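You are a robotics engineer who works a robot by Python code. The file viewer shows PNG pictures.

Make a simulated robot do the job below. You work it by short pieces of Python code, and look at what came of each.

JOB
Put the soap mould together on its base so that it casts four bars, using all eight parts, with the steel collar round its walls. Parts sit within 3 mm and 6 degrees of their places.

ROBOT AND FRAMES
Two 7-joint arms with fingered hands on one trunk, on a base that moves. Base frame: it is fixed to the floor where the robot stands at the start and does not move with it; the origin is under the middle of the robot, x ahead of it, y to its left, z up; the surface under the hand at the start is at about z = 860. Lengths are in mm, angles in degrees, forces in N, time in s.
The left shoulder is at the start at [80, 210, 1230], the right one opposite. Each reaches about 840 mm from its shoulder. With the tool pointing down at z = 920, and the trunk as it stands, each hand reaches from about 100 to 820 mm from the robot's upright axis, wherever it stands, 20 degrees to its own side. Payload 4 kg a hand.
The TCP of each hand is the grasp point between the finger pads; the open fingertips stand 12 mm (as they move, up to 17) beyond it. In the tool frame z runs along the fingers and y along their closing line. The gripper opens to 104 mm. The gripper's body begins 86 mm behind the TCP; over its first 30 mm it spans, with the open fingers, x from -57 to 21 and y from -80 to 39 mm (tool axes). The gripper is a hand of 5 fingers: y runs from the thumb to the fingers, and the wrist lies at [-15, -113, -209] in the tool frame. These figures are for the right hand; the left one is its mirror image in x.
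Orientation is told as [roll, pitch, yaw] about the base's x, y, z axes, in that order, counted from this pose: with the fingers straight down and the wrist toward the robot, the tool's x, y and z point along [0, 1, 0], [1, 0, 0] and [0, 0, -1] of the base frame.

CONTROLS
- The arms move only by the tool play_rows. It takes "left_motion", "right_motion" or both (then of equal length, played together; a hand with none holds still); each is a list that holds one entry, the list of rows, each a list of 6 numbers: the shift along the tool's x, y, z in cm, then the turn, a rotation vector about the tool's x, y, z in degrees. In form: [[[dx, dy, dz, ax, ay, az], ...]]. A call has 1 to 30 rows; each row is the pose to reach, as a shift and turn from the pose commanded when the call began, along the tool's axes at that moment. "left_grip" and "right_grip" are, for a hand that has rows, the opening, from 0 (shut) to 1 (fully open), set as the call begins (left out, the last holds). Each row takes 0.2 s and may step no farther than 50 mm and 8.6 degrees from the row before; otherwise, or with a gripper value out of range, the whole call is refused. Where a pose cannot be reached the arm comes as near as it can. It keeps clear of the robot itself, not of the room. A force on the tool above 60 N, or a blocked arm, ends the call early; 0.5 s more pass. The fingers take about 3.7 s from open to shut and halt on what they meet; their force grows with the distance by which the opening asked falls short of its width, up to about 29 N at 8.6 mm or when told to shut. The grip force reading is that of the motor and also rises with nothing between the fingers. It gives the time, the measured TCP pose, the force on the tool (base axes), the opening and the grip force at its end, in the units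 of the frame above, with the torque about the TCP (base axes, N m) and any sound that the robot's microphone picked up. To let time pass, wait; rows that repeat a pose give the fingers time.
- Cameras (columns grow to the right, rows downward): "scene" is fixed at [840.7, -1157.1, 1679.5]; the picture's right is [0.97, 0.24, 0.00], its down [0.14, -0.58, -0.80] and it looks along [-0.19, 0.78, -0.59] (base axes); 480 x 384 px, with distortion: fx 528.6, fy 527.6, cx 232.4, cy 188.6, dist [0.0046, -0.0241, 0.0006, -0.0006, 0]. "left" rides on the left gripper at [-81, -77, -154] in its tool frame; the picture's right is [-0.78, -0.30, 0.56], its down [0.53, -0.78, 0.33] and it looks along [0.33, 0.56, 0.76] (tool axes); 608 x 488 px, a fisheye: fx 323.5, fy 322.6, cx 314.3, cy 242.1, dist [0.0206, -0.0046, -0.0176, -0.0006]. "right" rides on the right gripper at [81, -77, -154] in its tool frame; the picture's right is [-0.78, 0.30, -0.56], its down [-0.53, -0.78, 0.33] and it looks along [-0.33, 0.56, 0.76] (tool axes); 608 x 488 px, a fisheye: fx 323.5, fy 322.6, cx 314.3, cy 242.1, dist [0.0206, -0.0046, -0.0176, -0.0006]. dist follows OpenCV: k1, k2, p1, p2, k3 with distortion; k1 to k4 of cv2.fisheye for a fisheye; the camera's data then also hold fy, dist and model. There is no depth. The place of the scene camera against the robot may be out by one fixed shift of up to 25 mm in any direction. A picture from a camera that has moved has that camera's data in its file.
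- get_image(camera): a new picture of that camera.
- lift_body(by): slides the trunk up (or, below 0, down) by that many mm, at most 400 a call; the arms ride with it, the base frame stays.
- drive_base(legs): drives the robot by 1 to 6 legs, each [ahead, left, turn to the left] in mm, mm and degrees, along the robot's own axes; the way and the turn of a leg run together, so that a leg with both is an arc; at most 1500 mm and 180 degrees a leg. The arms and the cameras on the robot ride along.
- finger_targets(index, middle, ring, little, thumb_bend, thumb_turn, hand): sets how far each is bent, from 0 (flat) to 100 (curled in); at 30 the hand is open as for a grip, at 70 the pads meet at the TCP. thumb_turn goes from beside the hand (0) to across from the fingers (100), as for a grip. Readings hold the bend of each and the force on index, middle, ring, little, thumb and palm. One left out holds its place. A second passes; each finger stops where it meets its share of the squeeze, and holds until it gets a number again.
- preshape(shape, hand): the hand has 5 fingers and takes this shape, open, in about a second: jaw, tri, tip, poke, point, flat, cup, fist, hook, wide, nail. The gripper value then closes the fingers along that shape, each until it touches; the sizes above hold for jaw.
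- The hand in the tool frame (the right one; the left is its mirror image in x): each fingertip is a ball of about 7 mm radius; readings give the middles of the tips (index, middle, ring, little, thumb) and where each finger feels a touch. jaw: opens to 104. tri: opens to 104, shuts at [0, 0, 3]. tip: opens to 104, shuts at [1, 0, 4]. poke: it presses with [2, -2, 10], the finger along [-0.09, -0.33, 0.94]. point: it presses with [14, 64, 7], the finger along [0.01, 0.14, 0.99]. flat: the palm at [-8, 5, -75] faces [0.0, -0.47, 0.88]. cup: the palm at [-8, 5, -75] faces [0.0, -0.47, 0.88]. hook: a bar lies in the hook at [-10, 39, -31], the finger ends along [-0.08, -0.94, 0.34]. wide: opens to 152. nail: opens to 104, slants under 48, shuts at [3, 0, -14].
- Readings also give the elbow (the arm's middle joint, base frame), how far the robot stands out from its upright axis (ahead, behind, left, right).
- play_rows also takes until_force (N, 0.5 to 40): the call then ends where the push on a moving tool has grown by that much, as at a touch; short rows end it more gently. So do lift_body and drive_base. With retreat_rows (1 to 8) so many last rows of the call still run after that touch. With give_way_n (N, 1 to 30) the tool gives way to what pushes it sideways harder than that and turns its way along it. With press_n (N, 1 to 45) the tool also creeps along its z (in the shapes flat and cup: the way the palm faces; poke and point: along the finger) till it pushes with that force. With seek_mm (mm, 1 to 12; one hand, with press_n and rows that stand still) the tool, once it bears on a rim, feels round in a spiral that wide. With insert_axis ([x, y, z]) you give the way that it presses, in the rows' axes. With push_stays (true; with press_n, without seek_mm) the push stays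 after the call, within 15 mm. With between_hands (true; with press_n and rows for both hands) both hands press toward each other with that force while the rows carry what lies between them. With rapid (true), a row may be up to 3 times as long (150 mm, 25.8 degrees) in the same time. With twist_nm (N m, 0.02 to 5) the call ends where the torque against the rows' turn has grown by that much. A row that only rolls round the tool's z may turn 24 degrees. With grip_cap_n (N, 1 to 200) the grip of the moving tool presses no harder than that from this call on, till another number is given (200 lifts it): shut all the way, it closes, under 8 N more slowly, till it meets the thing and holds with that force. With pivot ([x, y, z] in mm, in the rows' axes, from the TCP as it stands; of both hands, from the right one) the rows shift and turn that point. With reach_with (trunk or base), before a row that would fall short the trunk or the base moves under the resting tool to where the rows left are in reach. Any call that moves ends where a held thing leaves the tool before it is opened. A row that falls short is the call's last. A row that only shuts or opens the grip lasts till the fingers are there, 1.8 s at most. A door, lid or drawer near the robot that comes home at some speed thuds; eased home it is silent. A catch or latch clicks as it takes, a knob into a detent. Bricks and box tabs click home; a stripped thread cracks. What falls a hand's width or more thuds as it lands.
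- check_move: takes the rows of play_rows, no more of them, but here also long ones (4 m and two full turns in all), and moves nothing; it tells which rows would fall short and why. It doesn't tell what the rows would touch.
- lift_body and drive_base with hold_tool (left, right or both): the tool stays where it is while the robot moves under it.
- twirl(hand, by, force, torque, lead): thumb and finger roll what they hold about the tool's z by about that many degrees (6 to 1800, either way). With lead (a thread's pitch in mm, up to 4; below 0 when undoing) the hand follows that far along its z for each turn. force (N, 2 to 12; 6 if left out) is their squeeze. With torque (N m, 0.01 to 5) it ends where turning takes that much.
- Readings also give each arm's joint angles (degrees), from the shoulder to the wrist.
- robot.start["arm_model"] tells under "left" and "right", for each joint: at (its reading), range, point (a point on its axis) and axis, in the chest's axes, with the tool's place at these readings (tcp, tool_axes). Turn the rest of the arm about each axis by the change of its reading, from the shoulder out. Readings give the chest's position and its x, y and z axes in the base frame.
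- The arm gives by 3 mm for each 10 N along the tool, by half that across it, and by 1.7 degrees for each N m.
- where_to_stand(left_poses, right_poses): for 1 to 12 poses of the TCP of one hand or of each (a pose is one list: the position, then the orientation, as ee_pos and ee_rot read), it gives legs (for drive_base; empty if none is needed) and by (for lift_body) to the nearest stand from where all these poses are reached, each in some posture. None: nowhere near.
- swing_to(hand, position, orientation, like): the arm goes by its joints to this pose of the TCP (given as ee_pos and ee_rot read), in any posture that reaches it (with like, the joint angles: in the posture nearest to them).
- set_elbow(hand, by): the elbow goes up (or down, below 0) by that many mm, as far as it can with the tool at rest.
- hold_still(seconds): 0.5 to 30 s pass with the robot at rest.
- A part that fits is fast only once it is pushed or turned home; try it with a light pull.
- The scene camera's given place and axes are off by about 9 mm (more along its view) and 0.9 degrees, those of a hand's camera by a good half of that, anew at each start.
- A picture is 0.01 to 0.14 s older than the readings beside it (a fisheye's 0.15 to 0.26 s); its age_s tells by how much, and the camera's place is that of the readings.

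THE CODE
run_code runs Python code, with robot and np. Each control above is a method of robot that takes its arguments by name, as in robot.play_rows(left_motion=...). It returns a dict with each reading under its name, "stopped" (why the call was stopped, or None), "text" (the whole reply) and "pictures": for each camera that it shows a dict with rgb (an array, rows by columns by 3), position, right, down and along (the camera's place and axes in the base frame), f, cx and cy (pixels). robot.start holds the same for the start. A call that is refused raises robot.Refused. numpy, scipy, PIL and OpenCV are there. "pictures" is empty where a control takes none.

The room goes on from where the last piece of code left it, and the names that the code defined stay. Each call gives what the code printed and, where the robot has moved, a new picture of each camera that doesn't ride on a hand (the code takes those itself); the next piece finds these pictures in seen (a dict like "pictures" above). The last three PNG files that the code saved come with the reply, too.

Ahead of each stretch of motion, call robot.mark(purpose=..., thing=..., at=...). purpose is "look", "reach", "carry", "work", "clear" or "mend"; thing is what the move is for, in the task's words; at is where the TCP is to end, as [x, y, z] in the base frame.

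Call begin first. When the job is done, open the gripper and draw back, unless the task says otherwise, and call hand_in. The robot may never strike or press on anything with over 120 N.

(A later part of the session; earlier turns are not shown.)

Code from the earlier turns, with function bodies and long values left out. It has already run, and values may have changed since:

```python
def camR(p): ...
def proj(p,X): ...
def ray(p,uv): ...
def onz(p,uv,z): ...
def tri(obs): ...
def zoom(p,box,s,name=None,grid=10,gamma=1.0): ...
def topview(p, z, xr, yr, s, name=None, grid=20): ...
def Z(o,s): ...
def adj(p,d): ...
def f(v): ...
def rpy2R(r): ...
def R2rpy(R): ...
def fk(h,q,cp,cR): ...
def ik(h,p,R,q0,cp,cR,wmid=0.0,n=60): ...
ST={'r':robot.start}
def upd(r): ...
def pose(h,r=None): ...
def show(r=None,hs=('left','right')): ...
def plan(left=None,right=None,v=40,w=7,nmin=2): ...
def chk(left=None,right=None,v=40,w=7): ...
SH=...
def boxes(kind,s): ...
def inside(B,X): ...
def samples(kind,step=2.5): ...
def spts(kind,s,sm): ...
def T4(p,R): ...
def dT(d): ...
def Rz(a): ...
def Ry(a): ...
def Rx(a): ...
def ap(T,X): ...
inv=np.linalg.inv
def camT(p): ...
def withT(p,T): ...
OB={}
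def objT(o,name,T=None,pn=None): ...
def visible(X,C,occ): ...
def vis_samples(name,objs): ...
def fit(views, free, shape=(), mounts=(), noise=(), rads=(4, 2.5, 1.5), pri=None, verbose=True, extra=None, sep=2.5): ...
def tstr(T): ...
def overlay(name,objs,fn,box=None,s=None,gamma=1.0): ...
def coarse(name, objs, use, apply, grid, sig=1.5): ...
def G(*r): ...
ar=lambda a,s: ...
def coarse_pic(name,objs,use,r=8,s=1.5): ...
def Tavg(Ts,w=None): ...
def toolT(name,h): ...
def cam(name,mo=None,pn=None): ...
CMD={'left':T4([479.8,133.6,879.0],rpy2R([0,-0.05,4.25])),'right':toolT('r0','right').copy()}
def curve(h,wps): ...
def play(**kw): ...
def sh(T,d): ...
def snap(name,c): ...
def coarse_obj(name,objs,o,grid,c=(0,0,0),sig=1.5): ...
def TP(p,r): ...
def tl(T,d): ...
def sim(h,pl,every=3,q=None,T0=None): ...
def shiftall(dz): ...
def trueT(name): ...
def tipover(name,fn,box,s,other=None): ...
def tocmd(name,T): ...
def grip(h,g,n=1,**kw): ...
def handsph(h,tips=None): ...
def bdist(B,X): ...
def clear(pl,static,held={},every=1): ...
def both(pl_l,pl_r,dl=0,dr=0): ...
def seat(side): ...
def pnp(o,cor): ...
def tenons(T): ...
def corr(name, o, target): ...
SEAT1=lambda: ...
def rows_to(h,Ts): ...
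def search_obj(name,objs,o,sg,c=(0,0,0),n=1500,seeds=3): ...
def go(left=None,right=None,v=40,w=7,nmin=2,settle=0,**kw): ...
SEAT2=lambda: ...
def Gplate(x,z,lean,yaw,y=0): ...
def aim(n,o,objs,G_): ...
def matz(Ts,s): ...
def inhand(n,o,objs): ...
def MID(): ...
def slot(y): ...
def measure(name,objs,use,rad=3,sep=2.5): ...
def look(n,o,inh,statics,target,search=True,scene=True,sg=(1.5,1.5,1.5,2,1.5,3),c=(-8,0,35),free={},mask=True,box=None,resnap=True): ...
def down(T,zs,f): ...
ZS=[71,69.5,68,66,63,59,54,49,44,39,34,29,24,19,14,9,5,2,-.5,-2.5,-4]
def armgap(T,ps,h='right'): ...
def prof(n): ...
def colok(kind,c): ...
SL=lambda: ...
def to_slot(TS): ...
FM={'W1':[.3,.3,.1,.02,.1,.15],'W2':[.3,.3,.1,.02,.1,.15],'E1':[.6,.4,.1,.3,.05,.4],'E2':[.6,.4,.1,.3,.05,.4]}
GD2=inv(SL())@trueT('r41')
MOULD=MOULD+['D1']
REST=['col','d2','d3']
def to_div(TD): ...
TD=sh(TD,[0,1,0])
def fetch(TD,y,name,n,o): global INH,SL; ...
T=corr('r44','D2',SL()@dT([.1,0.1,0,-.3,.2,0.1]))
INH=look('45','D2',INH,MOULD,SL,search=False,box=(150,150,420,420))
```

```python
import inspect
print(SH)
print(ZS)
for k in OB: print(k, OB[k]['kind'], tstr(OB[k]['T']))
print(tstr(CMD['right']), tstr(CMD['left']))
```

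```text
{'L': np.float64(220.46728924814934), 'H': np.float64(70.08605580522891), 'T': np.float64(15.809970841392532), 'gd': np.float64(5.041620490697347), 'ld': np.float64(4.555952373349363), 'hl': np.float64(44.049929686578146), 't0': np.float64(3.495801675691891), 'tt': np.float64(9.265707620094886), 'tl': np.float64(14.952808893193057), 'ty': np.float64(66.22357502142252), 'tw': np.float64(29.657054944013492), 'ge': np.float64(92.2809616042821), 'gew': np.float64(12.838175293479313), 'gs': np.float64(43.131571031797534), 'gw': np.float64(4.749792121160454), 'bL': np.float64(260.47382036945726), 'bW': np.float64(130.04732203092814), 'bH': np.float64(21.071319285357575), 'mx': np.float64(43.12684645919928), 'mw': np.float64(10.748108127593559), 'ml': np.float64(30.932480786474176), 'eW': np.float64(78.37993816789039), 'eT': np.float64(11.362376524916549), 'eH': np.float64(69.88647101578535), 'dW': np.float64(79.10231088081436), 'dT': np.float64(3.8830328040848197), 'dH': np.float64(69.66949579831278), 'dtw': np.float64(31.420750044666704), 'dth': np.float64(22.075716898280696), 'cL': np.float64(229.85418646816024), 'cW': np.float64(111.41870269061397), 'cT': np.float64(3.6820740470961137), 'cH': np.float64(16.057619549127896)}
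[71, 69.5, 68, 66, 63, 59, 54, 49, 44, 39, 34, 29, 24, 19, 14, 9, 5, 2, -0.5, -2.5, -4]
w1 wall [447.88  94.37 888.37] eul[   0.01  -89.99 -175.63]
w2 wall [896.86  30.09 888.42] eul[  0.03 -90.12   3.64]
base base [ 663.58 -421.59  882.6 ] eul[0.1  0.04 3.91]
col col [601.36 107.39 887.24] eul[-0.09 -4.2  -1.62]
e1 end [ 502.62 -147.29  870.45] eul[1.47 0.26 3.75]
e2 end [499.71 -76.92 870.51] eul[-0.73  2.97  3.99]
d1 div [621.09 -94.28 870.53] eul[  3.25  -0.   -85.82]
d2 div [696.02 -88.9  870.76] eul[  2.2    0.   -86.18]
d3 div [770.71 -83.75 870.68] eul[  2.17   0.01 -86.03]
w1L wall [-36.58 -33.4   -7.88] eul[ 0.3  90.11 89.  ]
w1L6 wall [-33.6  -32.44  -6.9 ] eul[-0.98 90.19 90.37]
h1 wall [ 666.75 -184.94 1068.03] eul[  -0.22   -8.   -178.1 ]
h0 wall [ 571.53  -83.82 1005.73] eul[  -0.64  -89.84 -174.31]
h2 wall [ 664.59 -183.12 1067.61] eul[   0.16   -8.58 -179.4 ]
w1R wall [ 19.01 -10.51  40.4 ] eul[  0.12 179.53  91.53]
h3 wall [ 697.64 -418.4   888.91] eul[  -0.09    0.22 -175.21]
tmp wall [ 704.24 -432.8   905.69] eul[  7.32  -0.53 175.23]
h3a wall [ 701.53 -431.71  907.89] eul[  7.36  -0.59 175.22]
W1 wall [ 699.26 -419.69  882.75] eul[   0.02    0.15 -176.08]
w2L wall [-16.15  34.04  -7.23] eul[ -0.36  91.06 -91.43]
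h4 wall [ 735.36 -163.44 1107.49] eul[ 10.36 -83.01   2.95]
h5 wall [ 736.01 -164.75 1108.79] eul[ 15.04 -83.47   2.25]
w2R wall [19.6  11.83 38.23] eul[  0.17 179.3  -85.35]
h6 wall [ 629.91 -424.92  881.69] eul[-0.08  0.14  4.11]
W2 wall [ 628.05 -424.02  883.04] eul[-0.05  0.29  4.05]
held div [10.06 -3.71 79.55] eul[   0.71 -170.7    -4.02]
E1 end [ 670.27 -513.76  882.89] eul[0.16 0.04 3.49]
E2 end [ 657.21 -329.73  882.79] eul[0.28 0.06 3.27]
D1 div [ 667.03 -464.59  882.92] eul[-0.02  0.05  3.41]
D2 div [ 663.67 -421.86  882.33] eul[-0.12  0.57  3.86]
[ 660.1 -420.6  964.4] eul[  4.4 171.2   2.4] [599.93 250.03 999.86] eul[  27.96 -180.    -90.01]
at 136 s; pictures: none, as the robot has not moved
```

```python
OB['D2']['T']=SL()
MOULD=['base','W1','W2','E1','E2','D1','D2'];REST=['col','d3']
robot.mark(purpose='clear',thing='second divider',at=(CMD['right'][:3,3]+[0,0,28]).round().tolist())
grip('right',22/104);show(hs=['right'])
TD=OB['d3']['T']@GD2
pl=plan(right=to_div(TD),v=34,w=7.5);clear(pl,MOULD+REST,{},2);c=robot.check_move(**pl)['text'];print(c);assert c.startswith('every row')
robot.mark(purpose='reach',thing='third divider',at=TD[:3,3].round().tolist())
go(right=to_div(TD),v=34,w=7.5,settle=2);show(hs=['right'])
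Td3=OB['d3']['T'].copy()
TD=aim('46','d3',REST,GD2)
print(tstr(tocmd('r46',Td3@GD2)))
```

```text
right off plan by [ 0.2 -0.1 -0.3]
t 137.1 stopped None chest [106.6, -158.1, 1228.3] base [100.0, -159.8, -0.1]
right pos [660.3, -420.7, 964.1] rot [-8.8, -4.4, 92.4] F [0.6, 0.1, -0.7] T [0.03, 0.01, -0.03] w 20.0 gf 0.0
   ff [0.1, 0.1, 0.0, 0.0, 0.0, 0.0] tips [[5.6, 18.6, 3.6], [-11.3, 17.5, 4.6], [-27.6, 19.7, 0.3], [-43.2, 19.9, -12.0], [-0.1, -18.6, 2.7]] q [40.3, 58.3, -39.1, 59.6, 77.5, -101.1, -89.2] elb [364.9, -534.3, 1059.0]
  + left_mean force [-0.02, 0.15, 0.0]
  + right_mean force [0.0, 0.3, 0.13]
  + right joints allow a turn about the tool's z of [170.0, -90.0]
0: L[ 600.  250. 1000.] R[ 660. -420.  973.] hands 561 | left-col 86 | right-D2 7
2: L[ 600.  250. 1000.] R[ 663. -395. 1016.] hands 533 | left-col 86 | right-D2 30
4: L[ 600.  250. 1000.] R[ 681. -346. 1025.] hands 493 | left-col 86 | right-E2 61
6: L[ 600.  250. 1000.] R[ 700. -298. 1028.] hands 455 | left-col 86 | right-W1 63
8: L[ 600.  250. 1000.] R[ 719. -250. 1029.] hands 382 | left-col 86 | right-W1 77
10: L[ 600.  250. 1000.] R[ 738. -201. 1027.] hands 316 | left-col 86 | right-d3 98
12: L[ 600.  250. 1000.] R[ 756. -148. 1019.] hands 263 | left-col 86 | right-d3 58
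14: L[ 600.  250. 1000.] R[ 768. -101. 1000.] hands 226 | left-col 86 | right-d3 30
16: L[ 600.  250. 1000.] R[769. -82. 986.] hands 203 | left-col 86 | right-d3 16
every row is in reach
right fingertips at the last pose, as now bent (base frame): [[787.0, -76.0, 980.0], [787.0, -93.0, 983.0], [788.0, -109.0, 989.0], [788.0, -122.0, 1004.0], [750.0, -82.0, 980.0]]
right off plan by [-0.69 -0.95  0.5 ]
t 142.0 stopped None chest [106.7, -156.7, 1229.1] base [100.0, -159.8, -0.1]
right pos [768.8, -82.1, 985.4] rot [-9.1, -3.4, 0.3] F [-0.2, 0.0, 0.8] T [-0.03, 0.01, 0.0] w 20.0 gf 0.0
   ff [0.0, 0.1, 0.0, 0.0, 0.1, 0.1] tips [[5.6, 18.6, 3.6], [-11.3, 17.5, 4.6], [-27.6, 19.7, 0.3], [-43.2, 19.9, -12.0], [-0.1, -18.6, 2.7]] q [-18.4, 71.5, -47.9, 40.8, 10.2, -78.0, 45.7] elb [453.1, -292.5, 1120.5]
  + left_mean force [-0.2, 0.05, 0.01]
  + right_mean force [-0.26, 0.09, -0.03]
  + right joints allow a turn about the tool's z of [30.0, -70.0]
(array([3., 1., 3., 0., 0., 0.]), np.float64(13.084773349129767), np.float64(8.43906980781042))
r46/col:92@0.18 r46/d3:275@0.12
d3 [771.05 -84.16 870.72] eul[  2.03   0.02 -86.01] d [ 0.42  0.31  0.02 -0.14  0.    0.02] sd [0.37 0.4  0.47 0.17 0.05 0.18]
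noise r46 [ 1.72  0.92 -0.06 -0.    0.01  0.05]
target [769.22 -83.13 951.25] [-9.07 -3.33  0.06]
[768.69 -82.74 951.21] eul[  3.47 170.94 -89.96]
at 142 s; pictures: scene, r.png
```

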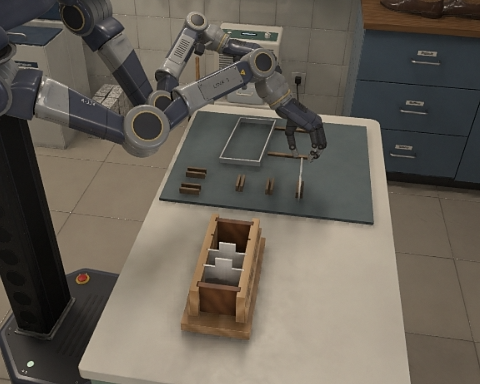

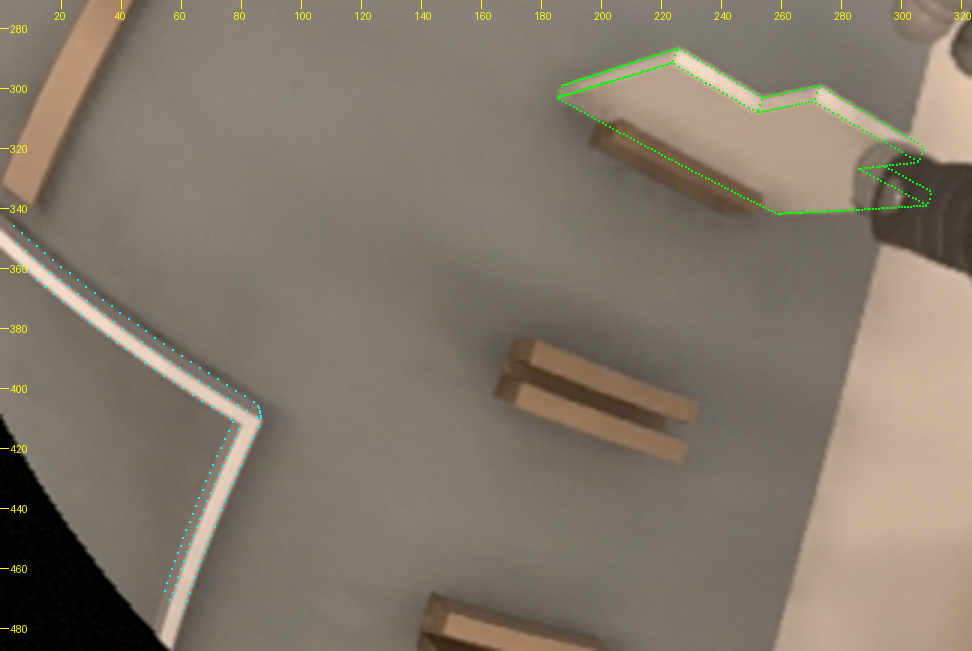

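```python
REST=['col','d3'];_R=REST;REST=['d3','d3','col']
TD=sh(TD,[0,0.7,0])
fetch(TD,SH['gs'],'third divider into the left slots','47','D3')
REST=['col']
```

```text
right off plan by [ 1.28  1.23 -2.25]
t 142.8 stopped None chest [106.7, -156.6, 1229.1] base [100.0, -159.8, -0.1]
right pos [770.5, -81.2, 949.0] rot [-9.2, -3.4, 0.3] F [-0.3, -0.1, 0.0] T [0.02, 0.03, -0.02] w 20.0 gf 0.0
   ff [0.0, 0.0, 0.0, 0.0, 0.0, 0.0] tips [[5.6, 18.6, 3.6], [-11.3, 17.5, 4.6], [-27.6, 19.7, 0.3], [-43.2, 19.9, -12.0], [-0.1, -18.6, 2.7]] q [-18.9, 68.8, -48.3, 38.4, 8.7, -74.0, 47.3] elb [449.3, -293.5, 1103.4]
  + right joints allow a turn about the tool's z of [30.0, -70.0]
right off plan by [ 0.66  0.52 -1.78]
t 144.2 stopped None chest [106.8, -156.7, 1229.1] base [100.0, -159.8, -0.1]
right pos [770.2, -81.6, 948.9] rot [-9.1, -3.4, 0.3] F [0.0, -0.3, -0.3] T [0.0, -0.01, 0.0] w 1.0 gf 8.4
   ff [4.9, 2.7, 0.0, 0.0, 7.6, 0.0] tips [[6.1, 5.0, 4.8], [-10.8, 7.1, 4.7], [-28.7, 1.0, 0.6], [-43.6, 2.7, -12.3], [0.0, -8.9, 1.5]] q [-18.8, 68.7, -48.3, 38.7, 8.7, -74.1, 47.3] elb [449.3, -293.5, 1103.4]
  + left_mean force [0.11, -0.31, -0.24]
  + right_mean force [0.18, -0.15, 0.11]
  + right_touch [[6.6, 0.5, 4.3], [-12.3, 2.4, 2.5], None, None, [0.7, -3.3, 2.7]]
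  + right joints allow a turn about the tool's z of [30.0, -70.0]
0: L[ 600.  250. 1000.] R[769. -82. 958.] hands 198 | left-col 86 | right-col 135 | held-col 117
2: L[ 600.  250. 1000.] R[ 768.  -91. 1005.] hands 217 | left-col 86 | right-col 166 | held-col 124
4: L[ 600.  250. 1000.] R[ 758. -122. 1049.] hands 251 | left-col 86 | right-W1 188 | held-col 146
6: L[ 600.  250. 1000.] R[ 739. -161. 1066.] hands 282 | left-col 86 | right-W1 166 | held-W1 124
8: L[ 600.  250. 1000.] R[ 718. -198. 1076.] hands 328 | left-col 86 | right-W1 149 | held-W1 95
10: L[ 600.  250. 1000.] R[ 698. -235. 1082.] hands 384 | left-col 86 | right-W1 136 | held-W1 71
12: L[ 600.  250. 1000.] R[ 680. -274. 1083.] hands 431 | left-col 86 | right-W1 124 | held-W1 53
14: L[ 600.  250. 1000.] R[ 665. -318. 1076.] hands 462 | left-col 86 | right-E2 110 | held-W1 43
16: L[ 600.  250. 1000.] R[ 658. -359. 1057.] hands 496 | left-col 86 | right-D2 89 | held-W2 24
18: L[ 600.  250. 1000.] R[ 658. -375. 1045.] hands 512 | left-col 86 | right-D2 70 | held-W2 12
right off plan by [-2.24 -0.43 -1.48]
t 149.5 stopped None chest [106.2, -157.4, 1229.7] base [100.0, -159.8, -0.1]
right pos [655.7, -376.4, 1042.6] rot [-9.4, -1.7, 89.4] F [0.1, 0.4, 0.4] T [0.03, -0.01, -0.02] w 1.1 gf 9.0
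   ff [5.9, 2.5, 0.1, 0.0, 8.3, 0.0] tips [[6.1, 5.0, 4.8], [-11.5, 5.9, 3.9], [-27.5, -0.4, -0.3], [-43.6, 2.7, -12.3], [-0.1, -8.6, 2.3]] q [34.9, 62.3, -34.0, 70.6, 75.3, -105.1, -71.8] elb [390.5, -524.1, 1075.8]
  + left_mean force [-0.32, 0.07, -0.09]
  + right_mean force [-0.01, -0.11, -0.14]
  + right_touch [[6.7, -0.4, 3.6], [-12.1, 1.5, 3.4], None, None, [-0.2, -4.5, 3.0]]
  + right joints allow a turn about the tool's z of [140.0, -100.0]
r47/base:197@0.13 r47/W1:128@0.10 r47/W2:291@0.16 r47/E1:114@0.11 r47/E2:82@0.10 r47/D1:133@0.23 r47/D2:102@0.17 r47/D3:250@0.19 s47/D3:129@0.26 s47/base:109@0.23 s47/W1:59@0.10 s47/W2:102@0.12 s47/E1:128@0.20 s47/E2:2@0.93 s47/D1:25@0.21 s47/D2:6@0.71
D3 [ 658.86 -384.84  964.36] eul[-4.65 -0.03  1.72] d [-0.07 -1.08  1.2  -0.76  0.2   1.73] sd [0.3  0.22 0.45 0.13 0.26 0.27]
noise r47 [ 0.28 -1.    1.13  0.17 -0.06  0.06]
slip [-0.57 -6.03  2.43] eul[-4.81  0.15 -1.53]
vs seat [-2.26 -5.92 81.49] eul[-4.76 -0.07 -1.77]
at 150 s; pictures: scene, r.png, s.png
```

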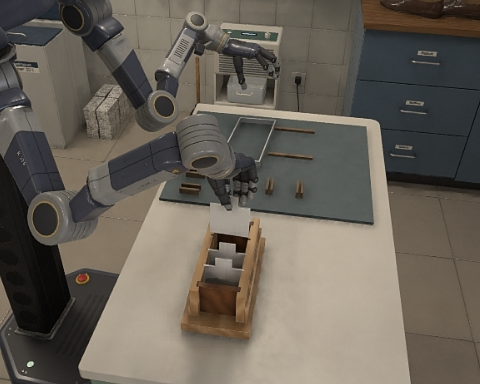

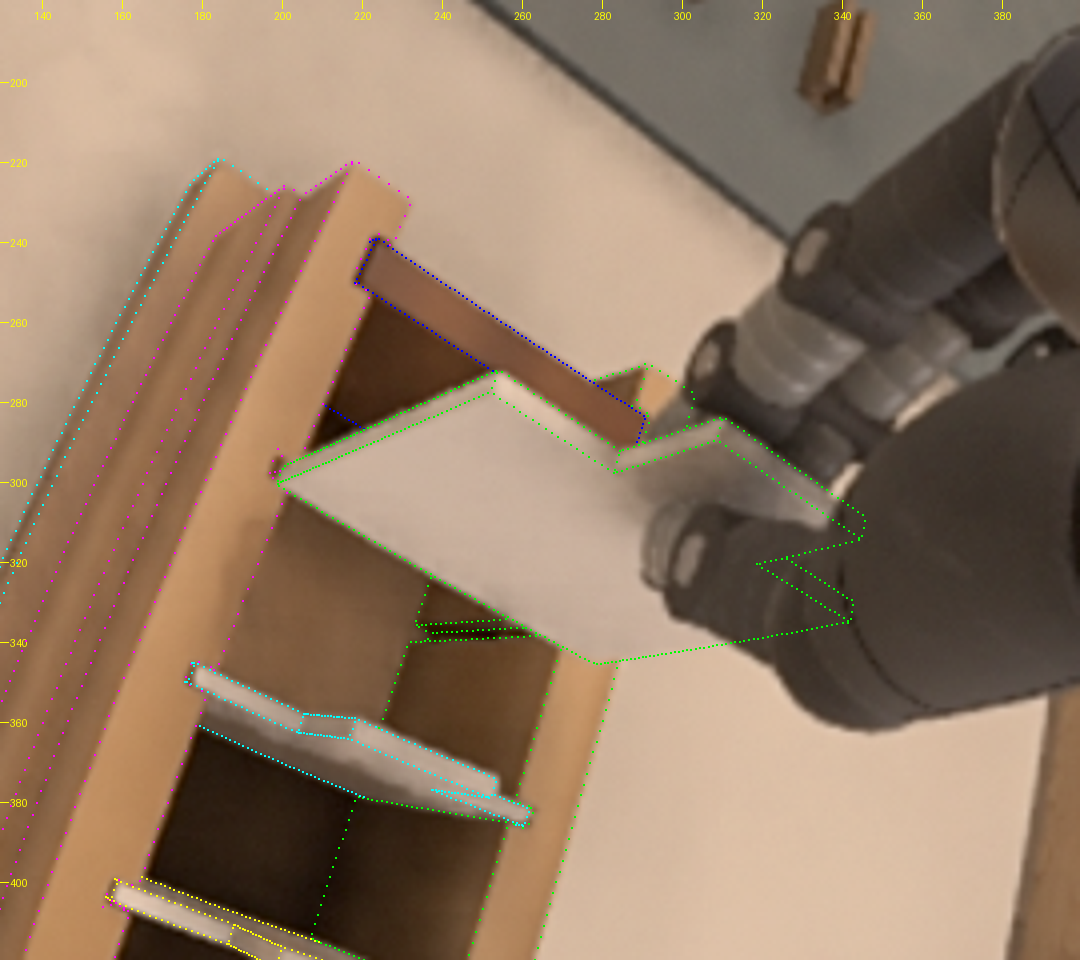

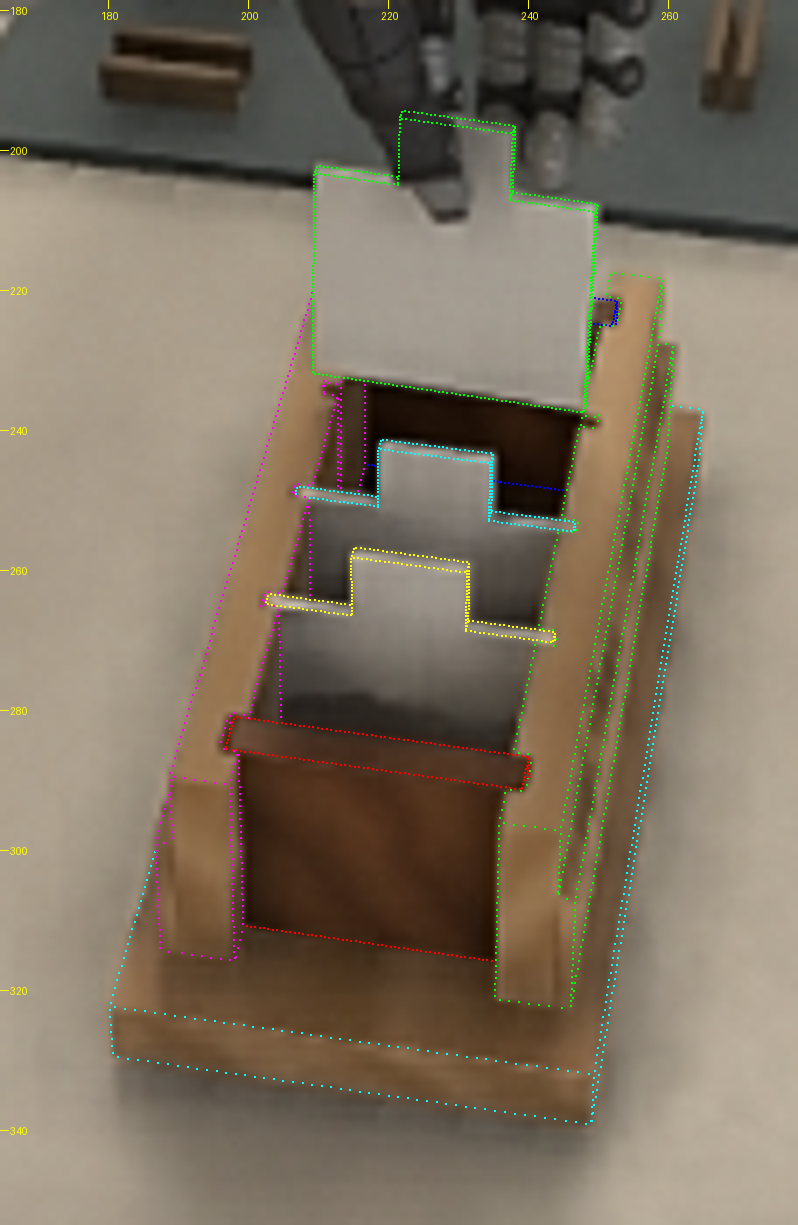

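```python
T=corr('r47','D3',SL()@dT([-0.5,-1,73.5,0,0,0]))
go(right=[T],v=4,w=2.5,settle=2);show(hs=['right'])
INH=look('48','D3',INH,MOULD,SL,search=False,box=(150,220,370,380))
```

```text
right off plan by [-0.95 -0.54 -0.73]
t 150.8 stopped None chest [106.2, -157.4, 1229.7] base [100.0, -159.8, -0.1]
right pos [658.3, -378.1, 1035.5] rot [-9.2, -6.3, 91.0] F [0.0, 0.5, -0.5] T [0.02, -0.01, 0.01] w 0.0 gf 9.2
   ff [5.4, 2.5, 0.1, 0.0, 7.8, 0.0] tips [[6.1, 5.0, 4.8], [-11.5, 5.9, 3.9], [-27.5, -0.4, -0.3], [-43.6, 2.7, -12.3], [-0.3, -9.2, 3.1]] q [35.1, 61.2, -32.3, 67.0, 78.0, -104.9, -76.1] elb [385.7, -521.4, 1068.9]
  + left_mean force [-0.16, 0.27, -0.19]
  + right_mean force [-0.05, -0.02, -0.21]
  + right_touch [[6.2, 0.7, 3.8], [-9.9, 1.2, 3.0], None, None, [0.1, -4.2, 2.9]]
  + right joints allow a turn about the tool's z of [280.0, -100.0]
r48/base:187@0.12 r48/W1:127@0.07 r48/W2:284@0.18 r48/E1:64@0.23 r48/E2:70@0.09 r48/D1:59@0.07 r48/D2:111@0.16 r48/D3:249@0.18 s48/D3:157@0.18 s48/base:110@0.22 s48/W1:67@0.08 s48/W2:108@0.14 s48/E1:128@0.21 s48/E2:3@0.97 s48/D1:25@0.20 s48/D2:6@0.71
D3 [ 661.2  -376.56  956.25] eul[ 1.96 -0.06  4.82] d [ 0.22  2.67 -0.73  1.88  0.    1.34] sd [0.29 0.23 0.48 0.13 0.27 0.23]
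noise r48 [ 0.38 -0.78  0.22  0.06 -0.09 -0.03]
slip [ 0.22  2.67 -0.74] eul[ 1.88 -0.02  1.34]
vs seat [ 0.59  2.19 73.37] eul[ 1.85 -0.1   1.33]
at 151 s; pictures: scene, r.png, s.png
```

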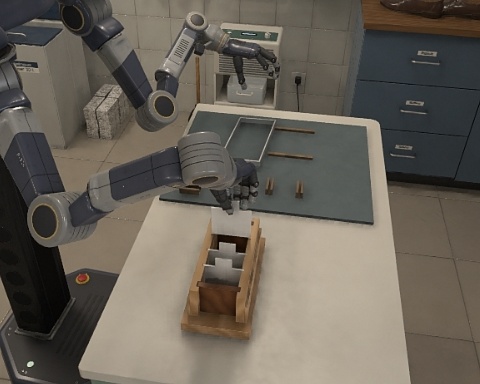

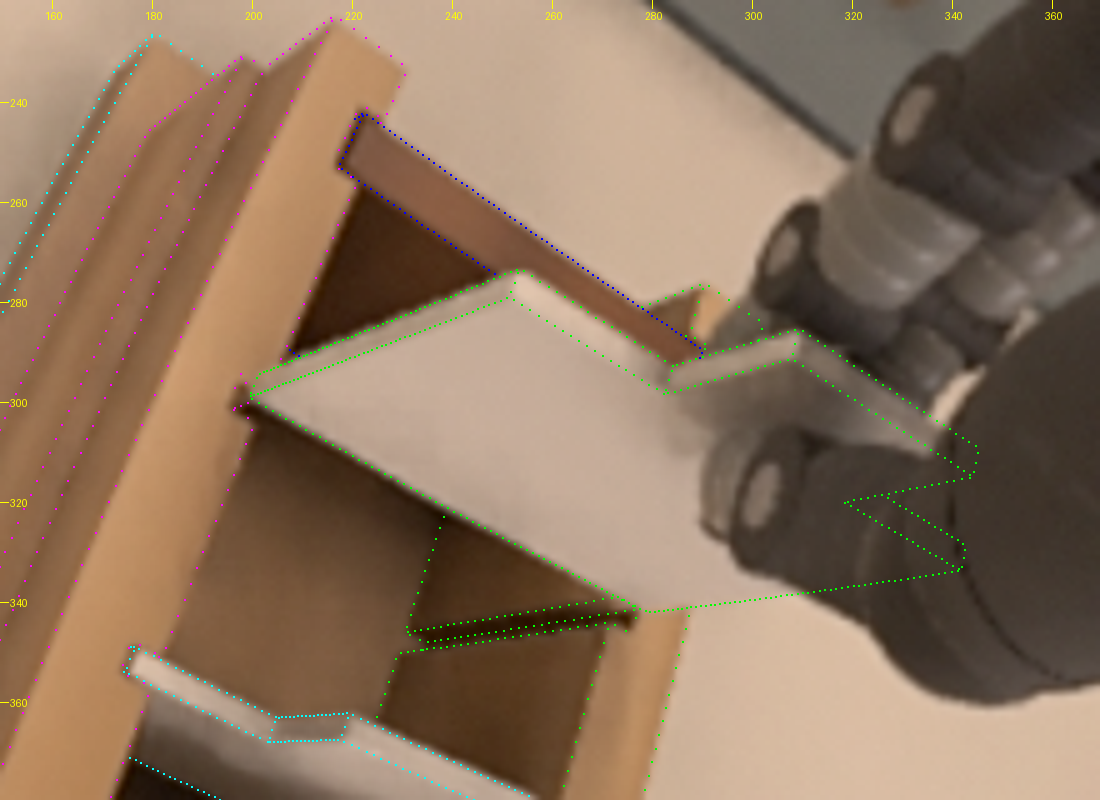

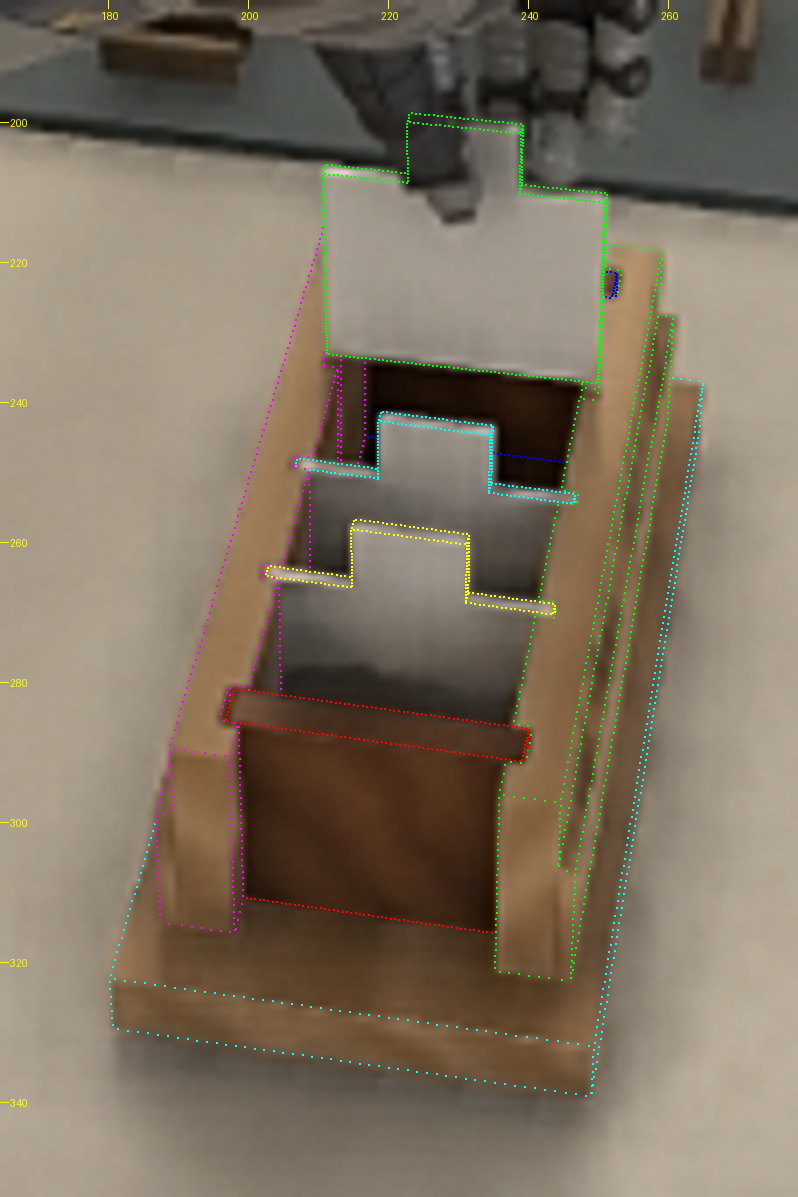

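```python
T=corr('r48','D3',SL()@dT([0,0,72,0,0,0]))
go(right=[T],v=4,w=2.5,settle=2);show(hs=['right'])
INH=look('49','D3',INH,MOULD,SL,search=False,box=(150,220,370,380))
```

```text
right off plan by [-0.5  -0.26 -1.06]
t 151.7 stopped None chest [106.2, -157.4, 1229.7] base [100.0, -159.8, -0.1]
right pos [658.1, -377.5, 1033.7] rot [-9.0, -4.4, 90.2] F [0.6, 0.0, -0.3] T [0.01, -0.04, -0.01] w 0.0 gf 8.9
   ff [5.5, 2.5, 0.0, 0.0, 7.9, 0.0] tips [[6.1, 5.0, 4.8], [-11.5, 5.9, 3.9], [-27.5, -0.4, -0.3], [-43.6, 2.7, -12.3], [-0.3, -9.2, 3.1]] q [35.1, 61.1, -33.1, 68.4, 76.5, -104.8, -74.6] elb [384.5, -521.2, 1071.4]
  + left_mean force [0.23, 0.42, 0.17]
  + right_mean force [-0.12, -0.37, -0.31]
  + right_touch [[6.0, -0.2, 4.5], [-11.1, 0.6, 3.1], None, None, [0.0, -4.1, 2.6]]
  + right joints allow a turn about the tool's z of [140.0, -100.0]
r49/base:190@0.11 r49/W1:135@0.08 r49/W2:291@0.17 r49/E1:71@0.24 r49/E2:84@0.07 r49/D1:157@0.20 r49/D2:97@0.21 r49/D3:248@0.15 s49/D3:145@0.21 s49/base:108@0.22 s49/W1:61@0.12 s49/W2:104@0.12 s49/E1:135@0.21 s49/E2:1@1.06 s49/D1:25@0.21 s49/D2:6@0.72
D3 [ 659.49 -378.37  954.05] eul[0.05 0.54 4.11] d [-0.15  0.25 -0.35  0.01  0.29  0.2 ] sd [0.31 0.2  0.46 0.12 0.24 0.21]
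noise r49 [ 1.12 -0.16  0.4   0.06 -0.01 -0.1 ]
slip [-0.14  0.26 -0.38] eul[0.01 0.29 0.2 ]
vs seat [-1.23  0.49 71.17] eul[-0.06  0.5   0.62]
at 152 s; pictures: scene, r.png, s.png
```

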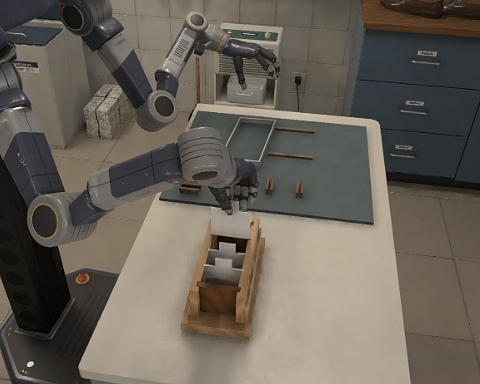

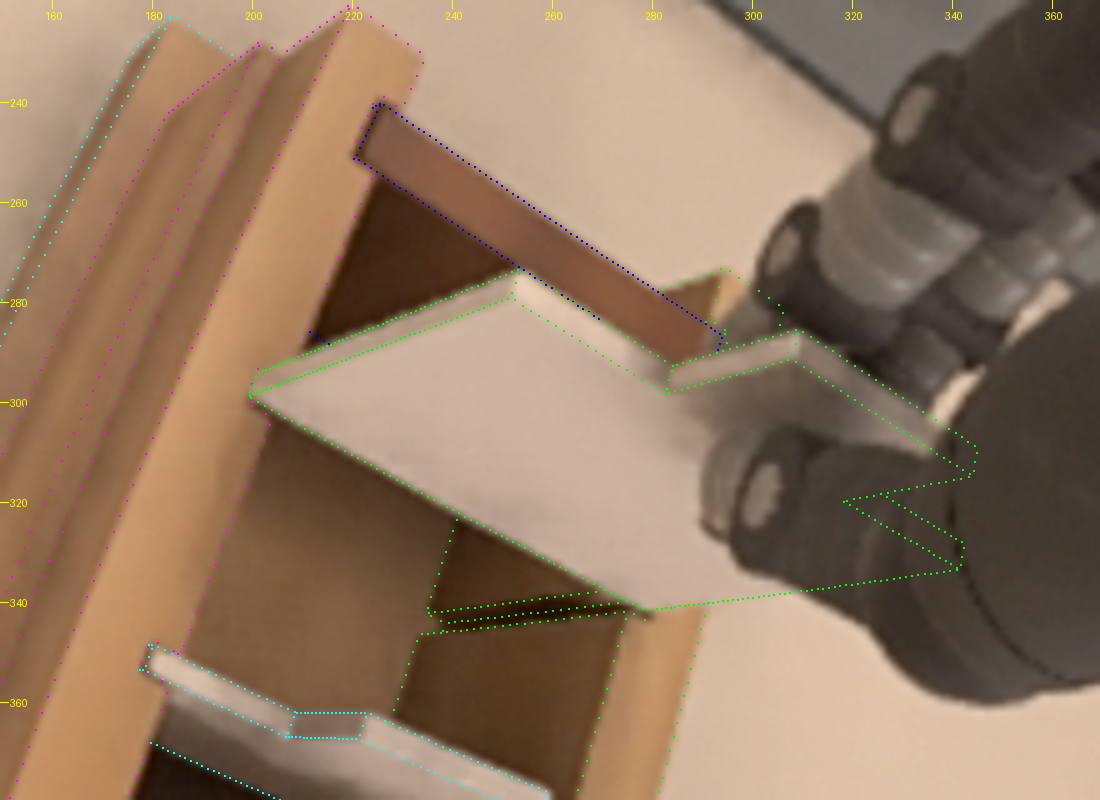

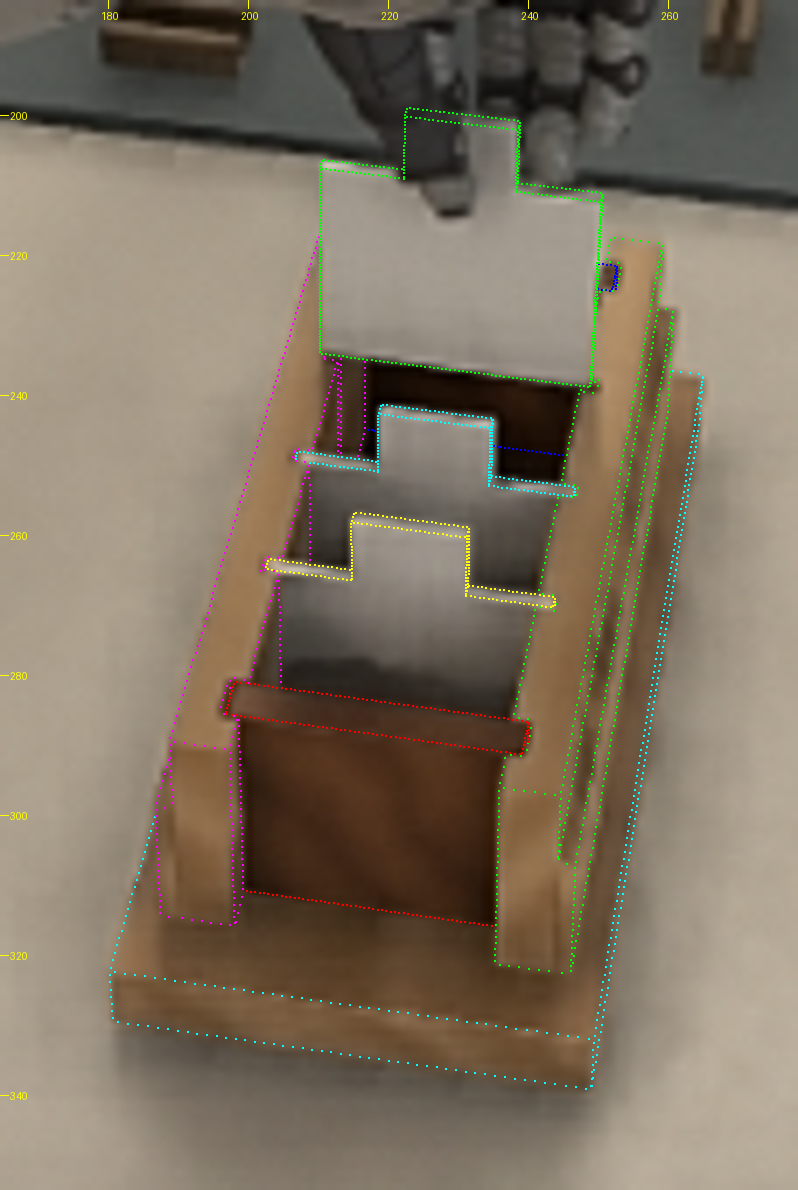

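```python
T=corr('r49','D3',SL()@dT([-0.2,0,0,0,0,0]))
robot.mark(purpose='work',thing='third divider, down its slots',at=T[:3,3].round().tolist())
print(T[:3,3])
down(T,[71.4,70.8]+ZS[1:],3.5);show(hs=['right'])
INH=look('50','D3',INH,MOULD,SL,search=False,box=(130,200,400,420))
```

```text
[ 658.83 -377.56  963.42]
right reset; off plan by [-0.02  0.36  2.37]
STOPPED stopped in row 22 (right hand): the force on the tool changed by as much as was asked; the commanded pose now lies on the row's line, as far along as the tool got
t 156.8 stopped stopped in row 22 (right hand): the force on the tool changed by as much as was asked; the commanded pose now lies on the row's line, as far along as the tool got chest [105.9, -157.1, 1229.7] base [100.0, -159.8, -0.1]
right pos [658.8, -377.2, 961.8] rot [-9.4, -4.5, 89.3] F [0.0, 1.4, -0.2] T [-0.01, 0.0, 0.04] w 0.8 gf 9.0
   ff [6.0, 3.3, 0.0, 0.0, 7.8, 0.0] tips [[6.1, 5.0, 4.8], [-10.9, 7.4, 3.1], [-27.5, -0.4, -0.3], [-43.6, 2.7, -12.3], [-0.3, -9.2, 3.1]] q [36.2, 52.8, -35.1, 67.6, 71.7, -99.0, -81.4] elb [363.9, -512.9, 1035.5]
  + right_touch [[6.2, -0.1, 4.1], [-11.2, 0.5, 2.9], None, None, [1.0, -3.8, 3.1]]
  + right joints allow a turn about the tool's z of [280.0, -100.0]
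  + stopped in row 22 (right hand) the force on the tool changed by as much as was asked; the commanded pose now lies on the row's line, as far along as the tool got
r50/base:147@0.12 r50/W1:70@0.11 r50/W2:272@0.18 r50/E2:71@0.09 r50/D1:57@0.86 r50/D2:117@0.26 r50/D3:74@0.15 s50/D3:18@0.12 s50/base:110@0.23 s50/W1:65@0.11 s50/W2:107@0.13 s50/E1:134@0.19 s50/D1:25@0.22 s50/D2:26@0.49
D3 [ 660.51 -379.    882.45] eul[-0.05  0.17  3.58] d [-0.39 -0.55  0.65 -0.31 -0.07  0.32] sd [1.82 1.34 0.96 0.88 1.27 0.9 ]
noise r50 [ 0.71 -0.79  0.69 -0.03  0.09 -0.09]
slip [-0.39 -0.52  0.66] eul[-0.29 -0.08  0.32]
vs seat [-0.2  -0.33 -0.43] eul[-0.15  0.13  0.09]
at 157 s; pictures: scene, r.png, s.png
```

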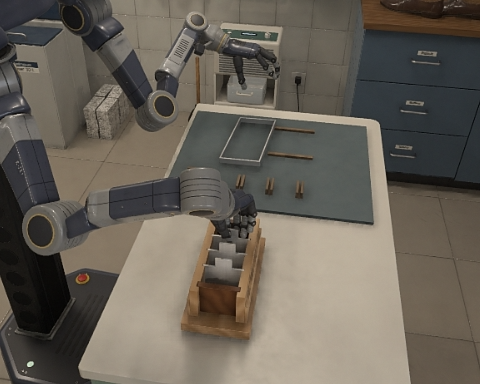

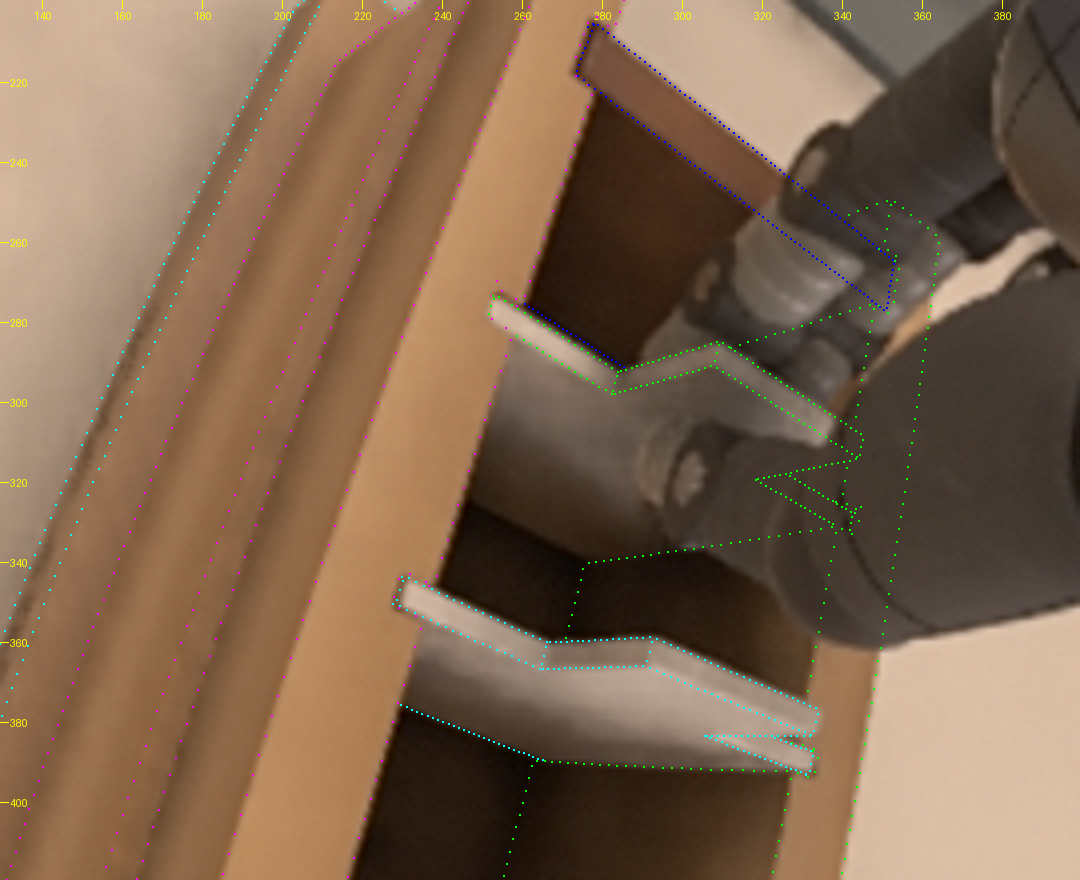

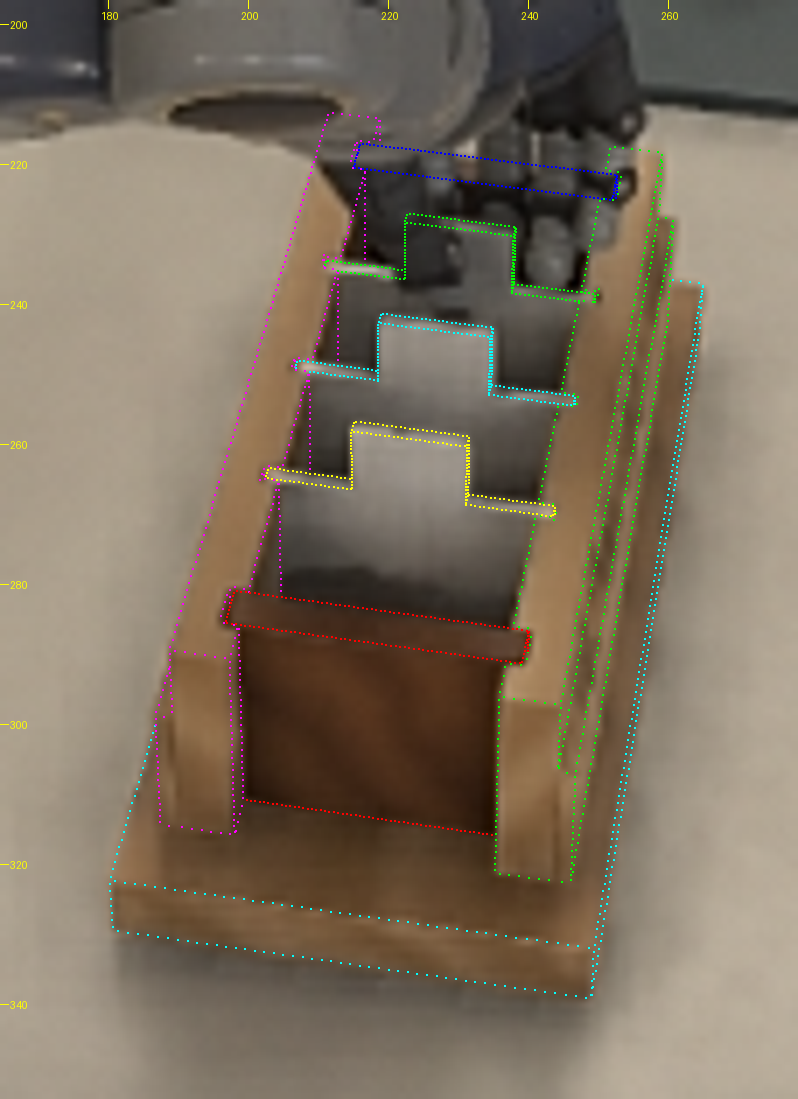

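```python
OB['D3']['T']=SL();MOULD=['base','W1','W2','E1','E2','D1','D2','D3']
print(boxes('col',SH)); print(boxes('wall',SH))
show()
CS=lambda:MID()@dT([0,0,SH['hl']+SH['cH'],0,0,0])
print('seat',tstr(CS()))
am=robot.start['arm_model']['left'];print([ (j['range']) for j in am['joints']] if 'joints' in am else am)
for lean in (0,5,8,11):
    GC=TP([0,0,0],[-lean,0,0])@dT([-5,-1.2,0,0,0,0]);GC=sh(GC,[0,0,-4.5])
    T1=OB['col']['T']@GC;T2=CS()@GC
    print('lean',lean,'wrist',ap(T2,[15,-113,-209]),R2rpy(T1[:3,:3]),R2rpy(T2[:3,:3]))
    print(robot.check_move(**rows_to('left',[sh(T1,[0,0,50]),T1,sh(T1,[0,0,130]),sh(T2,[0,0,80]),T2]))['text'])
```

```text
[[ -55.71 -114.93  -16.06  -52.03  114.93    0.  ]
 [  52.03 -114.93  -16.06   55.71  114.93    0.  ]
 [ -52.03 -114.93  -16.06   52.03 -111.25    0.  ]
 [ -52.03  111.25  -16.06   52.03  114.93    0.  ]]
[[ -15.81 -110.23    0.     -5.04  110.23   70.09]
 [ -20.37 -110.23    0.    -15.81  110.23   44.05]
 [  -5.04 -110.23    0.      0.    -98.7    70.09]
 [  -5.04  -85.86    0.      0.    -45.51   70.09]
 [  -5.04  -40.76    0.      0.     -2.37   70.09]
 [  -5.04    2.37    0.      0.     40.76   70.09]
 [  -5.04   45.51    0.      0.     85.86   70.09]
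 [  -5.04   98.7     0.      0.    110.23   70.09]
 [ -12.76  -81.05  -14.95   -3.5   -51.4     0.  ]
 [ -12.76   51.4   -14.95   -3.5    81.05    0.  ]]
t 156.8 stopped stopped in row 22 (right hand): the force on the tool changed by as much as was asked; the commanded pose now lies on the row's line, as far along as the tool got chest [105.9, -157.1, 1229.7] base [100.0, -159.8, -0.1]
left pos [599.2, 250.6, 998.3] rot [0.0, -27.7, -0.1] F [-0.1, 0.2, 0.7] T [0.01, -0.01, 0.04] w 93.5 gf 0.0
   ff [0.0, 0.0, 0.0, 0.0, 0.0, 0.0] tips [[-6.5, 48.7, 6.2], [10.8, 51.1, 3.6], [27.0, 52.0, 0.6], [41.7, 52.0, -16.9], [-0.2, -51.9, 2.3]] q [-10.9, 41.5, 75.6, 108.1, 19.3, -92.1, -65.6] elb [375.5, -1.3, 1003.3]
right pos [658.8, -377.2, 961.8] rot [-9.4, -4.5, 89.3] F [0.0, 1.4, -0.2] T [-0.01, 0.0, 0.04] w 0.8 gf 9.0
   ff [6.0, 3.3, 0.0, 0.0, 7.8, 0.0] tips [[6.1, 5.0, 4.8], [-10.9, 7.4, 3.1], [-27.5, -0.4, -0.3], [-43.6, 2.7, -12.3], [-0.3, -9.2, 3.1]] q [36.2, 52.8, -35.1, 67.6, 71.7, -99.0, -81.4] elb [363.9, -512.9, 1035.5]
  + right_touch [[6.2, -0.1, 4.1], [-11.2, 0.5, 2.9], None, None, [1.0, -3.8, 3.1]]
  + right joints allow a turn about the tool's z of [280.0, -100.0]
  + stopped in row 22 (right hand) the force on the tool changed by as much as was asked; the commanded pose now lies on the row's line, as far along as the tool got
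seat [ 663.73 -421.77  942.87] eul[-0.04  0.07  3.98]
{'at': [-44.53, 70.61, 30.56, 100.69, -48.27, -115.42, -18.16], 'range': [[-107.0, 107.0], [-66.0, 124.0], [-147.0, 147.0], [2.0, 147.0], [-164.0, 164.0], [-115.0, 115.0], [-172.0, 172.0]], 'point': [[76.7, 211.7, 70.0], [76.9, 211.6, 0.0], [137.5, 152.0, -29.6], [267.7, 9.8, -115.1], [293.1, 49.3, -29.0], [379.5, 107.0, 146.5], [421.9, 107.0, 90.8]], 'axis': [[-0.0025, 0.0013, 1.0], [-0.7013, -0.7128, -0.0008], [-0.6733, 0.662, 0.3294], [-0.4849, -0.7316, 0.4793], [-0.4237, -0.2829, -0.8605], [0.2482, -0.9499, 0.1901], [-0.6049, 0.0013, 0.7963]], 'slides': [False, False, False, False, False, False, False], 'tcp': [493.8, 91.7, -62.2], 'tool_axes': [[-0.0001, 1.0, -0.0017], [1.0, 0.0001, 0.0039], [0.0039, -0.0017, -1.0]]}
lean 0 wrist [ 549.35 -419.59 1147.5 ] [-0.09 -4.2  -1.61] [-0.04  0.07  3.98]
left hand would fall short: row 4 (row 4: the arm would meet the other arm; short by 8.0 mm and 0.0 degrees; the last pose is in reach with the trunk moved by -50.0 mm; with reach_with the robot looks for a place from which the rows are in reach)
left fingertips at the last pose, as now bent (base frame): [[712.0, -428.0, 931.0], [713.0, -411.0, 933.0], [713.0, -395.0, 937.0], [712.0, -380.0, 954.0], [611.0, -429.0, 934.0]]
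lean 5 wrist [ 548.08 -401.46 1145.82] [-5.09 -4.2  -1.61] [-5.04  0.07  3.98]
every row is in reach
left fingertips at the last pose, as now bent (base frame): [[712.0, -428.0, 932.0], [713.0, -411.0, 932.0], [713.0, -395.0, 935.0], [712.0, -378.0, 951.0], [611.0, -429.0, 935.0]]
lean 8 wrist [ 547.33 -390.67 1144.06] [-8.09 -4.2  -1.61] [-8.04  0.07  3.98]
every row is in reach
left fingertips at the last pose, as now bent (base frame): [[712.0, -429.0, 933.0], [713.0, -411.0, 932.0], [713.0, -395.0, 934.0], [712.0, -378.0, 949.0], [611.0, -429.0, 935.0]]
lean 11 wrist [ 546.58 -379.99 1141.73] [-11.09  -4.2   -1.61] [-11.04   0.07   3.98]
every row is in reach
left fingertips at the last pose, as now bent (base frame): [[712.0, -429.0, 933.0], [713.0, -412.0, 932.0], [713.0, -395.0, 933.0], [711.0, -377.0, 947.0], [611.0, -429.0, 935.0]]
at 157 s; pictures: scene
```

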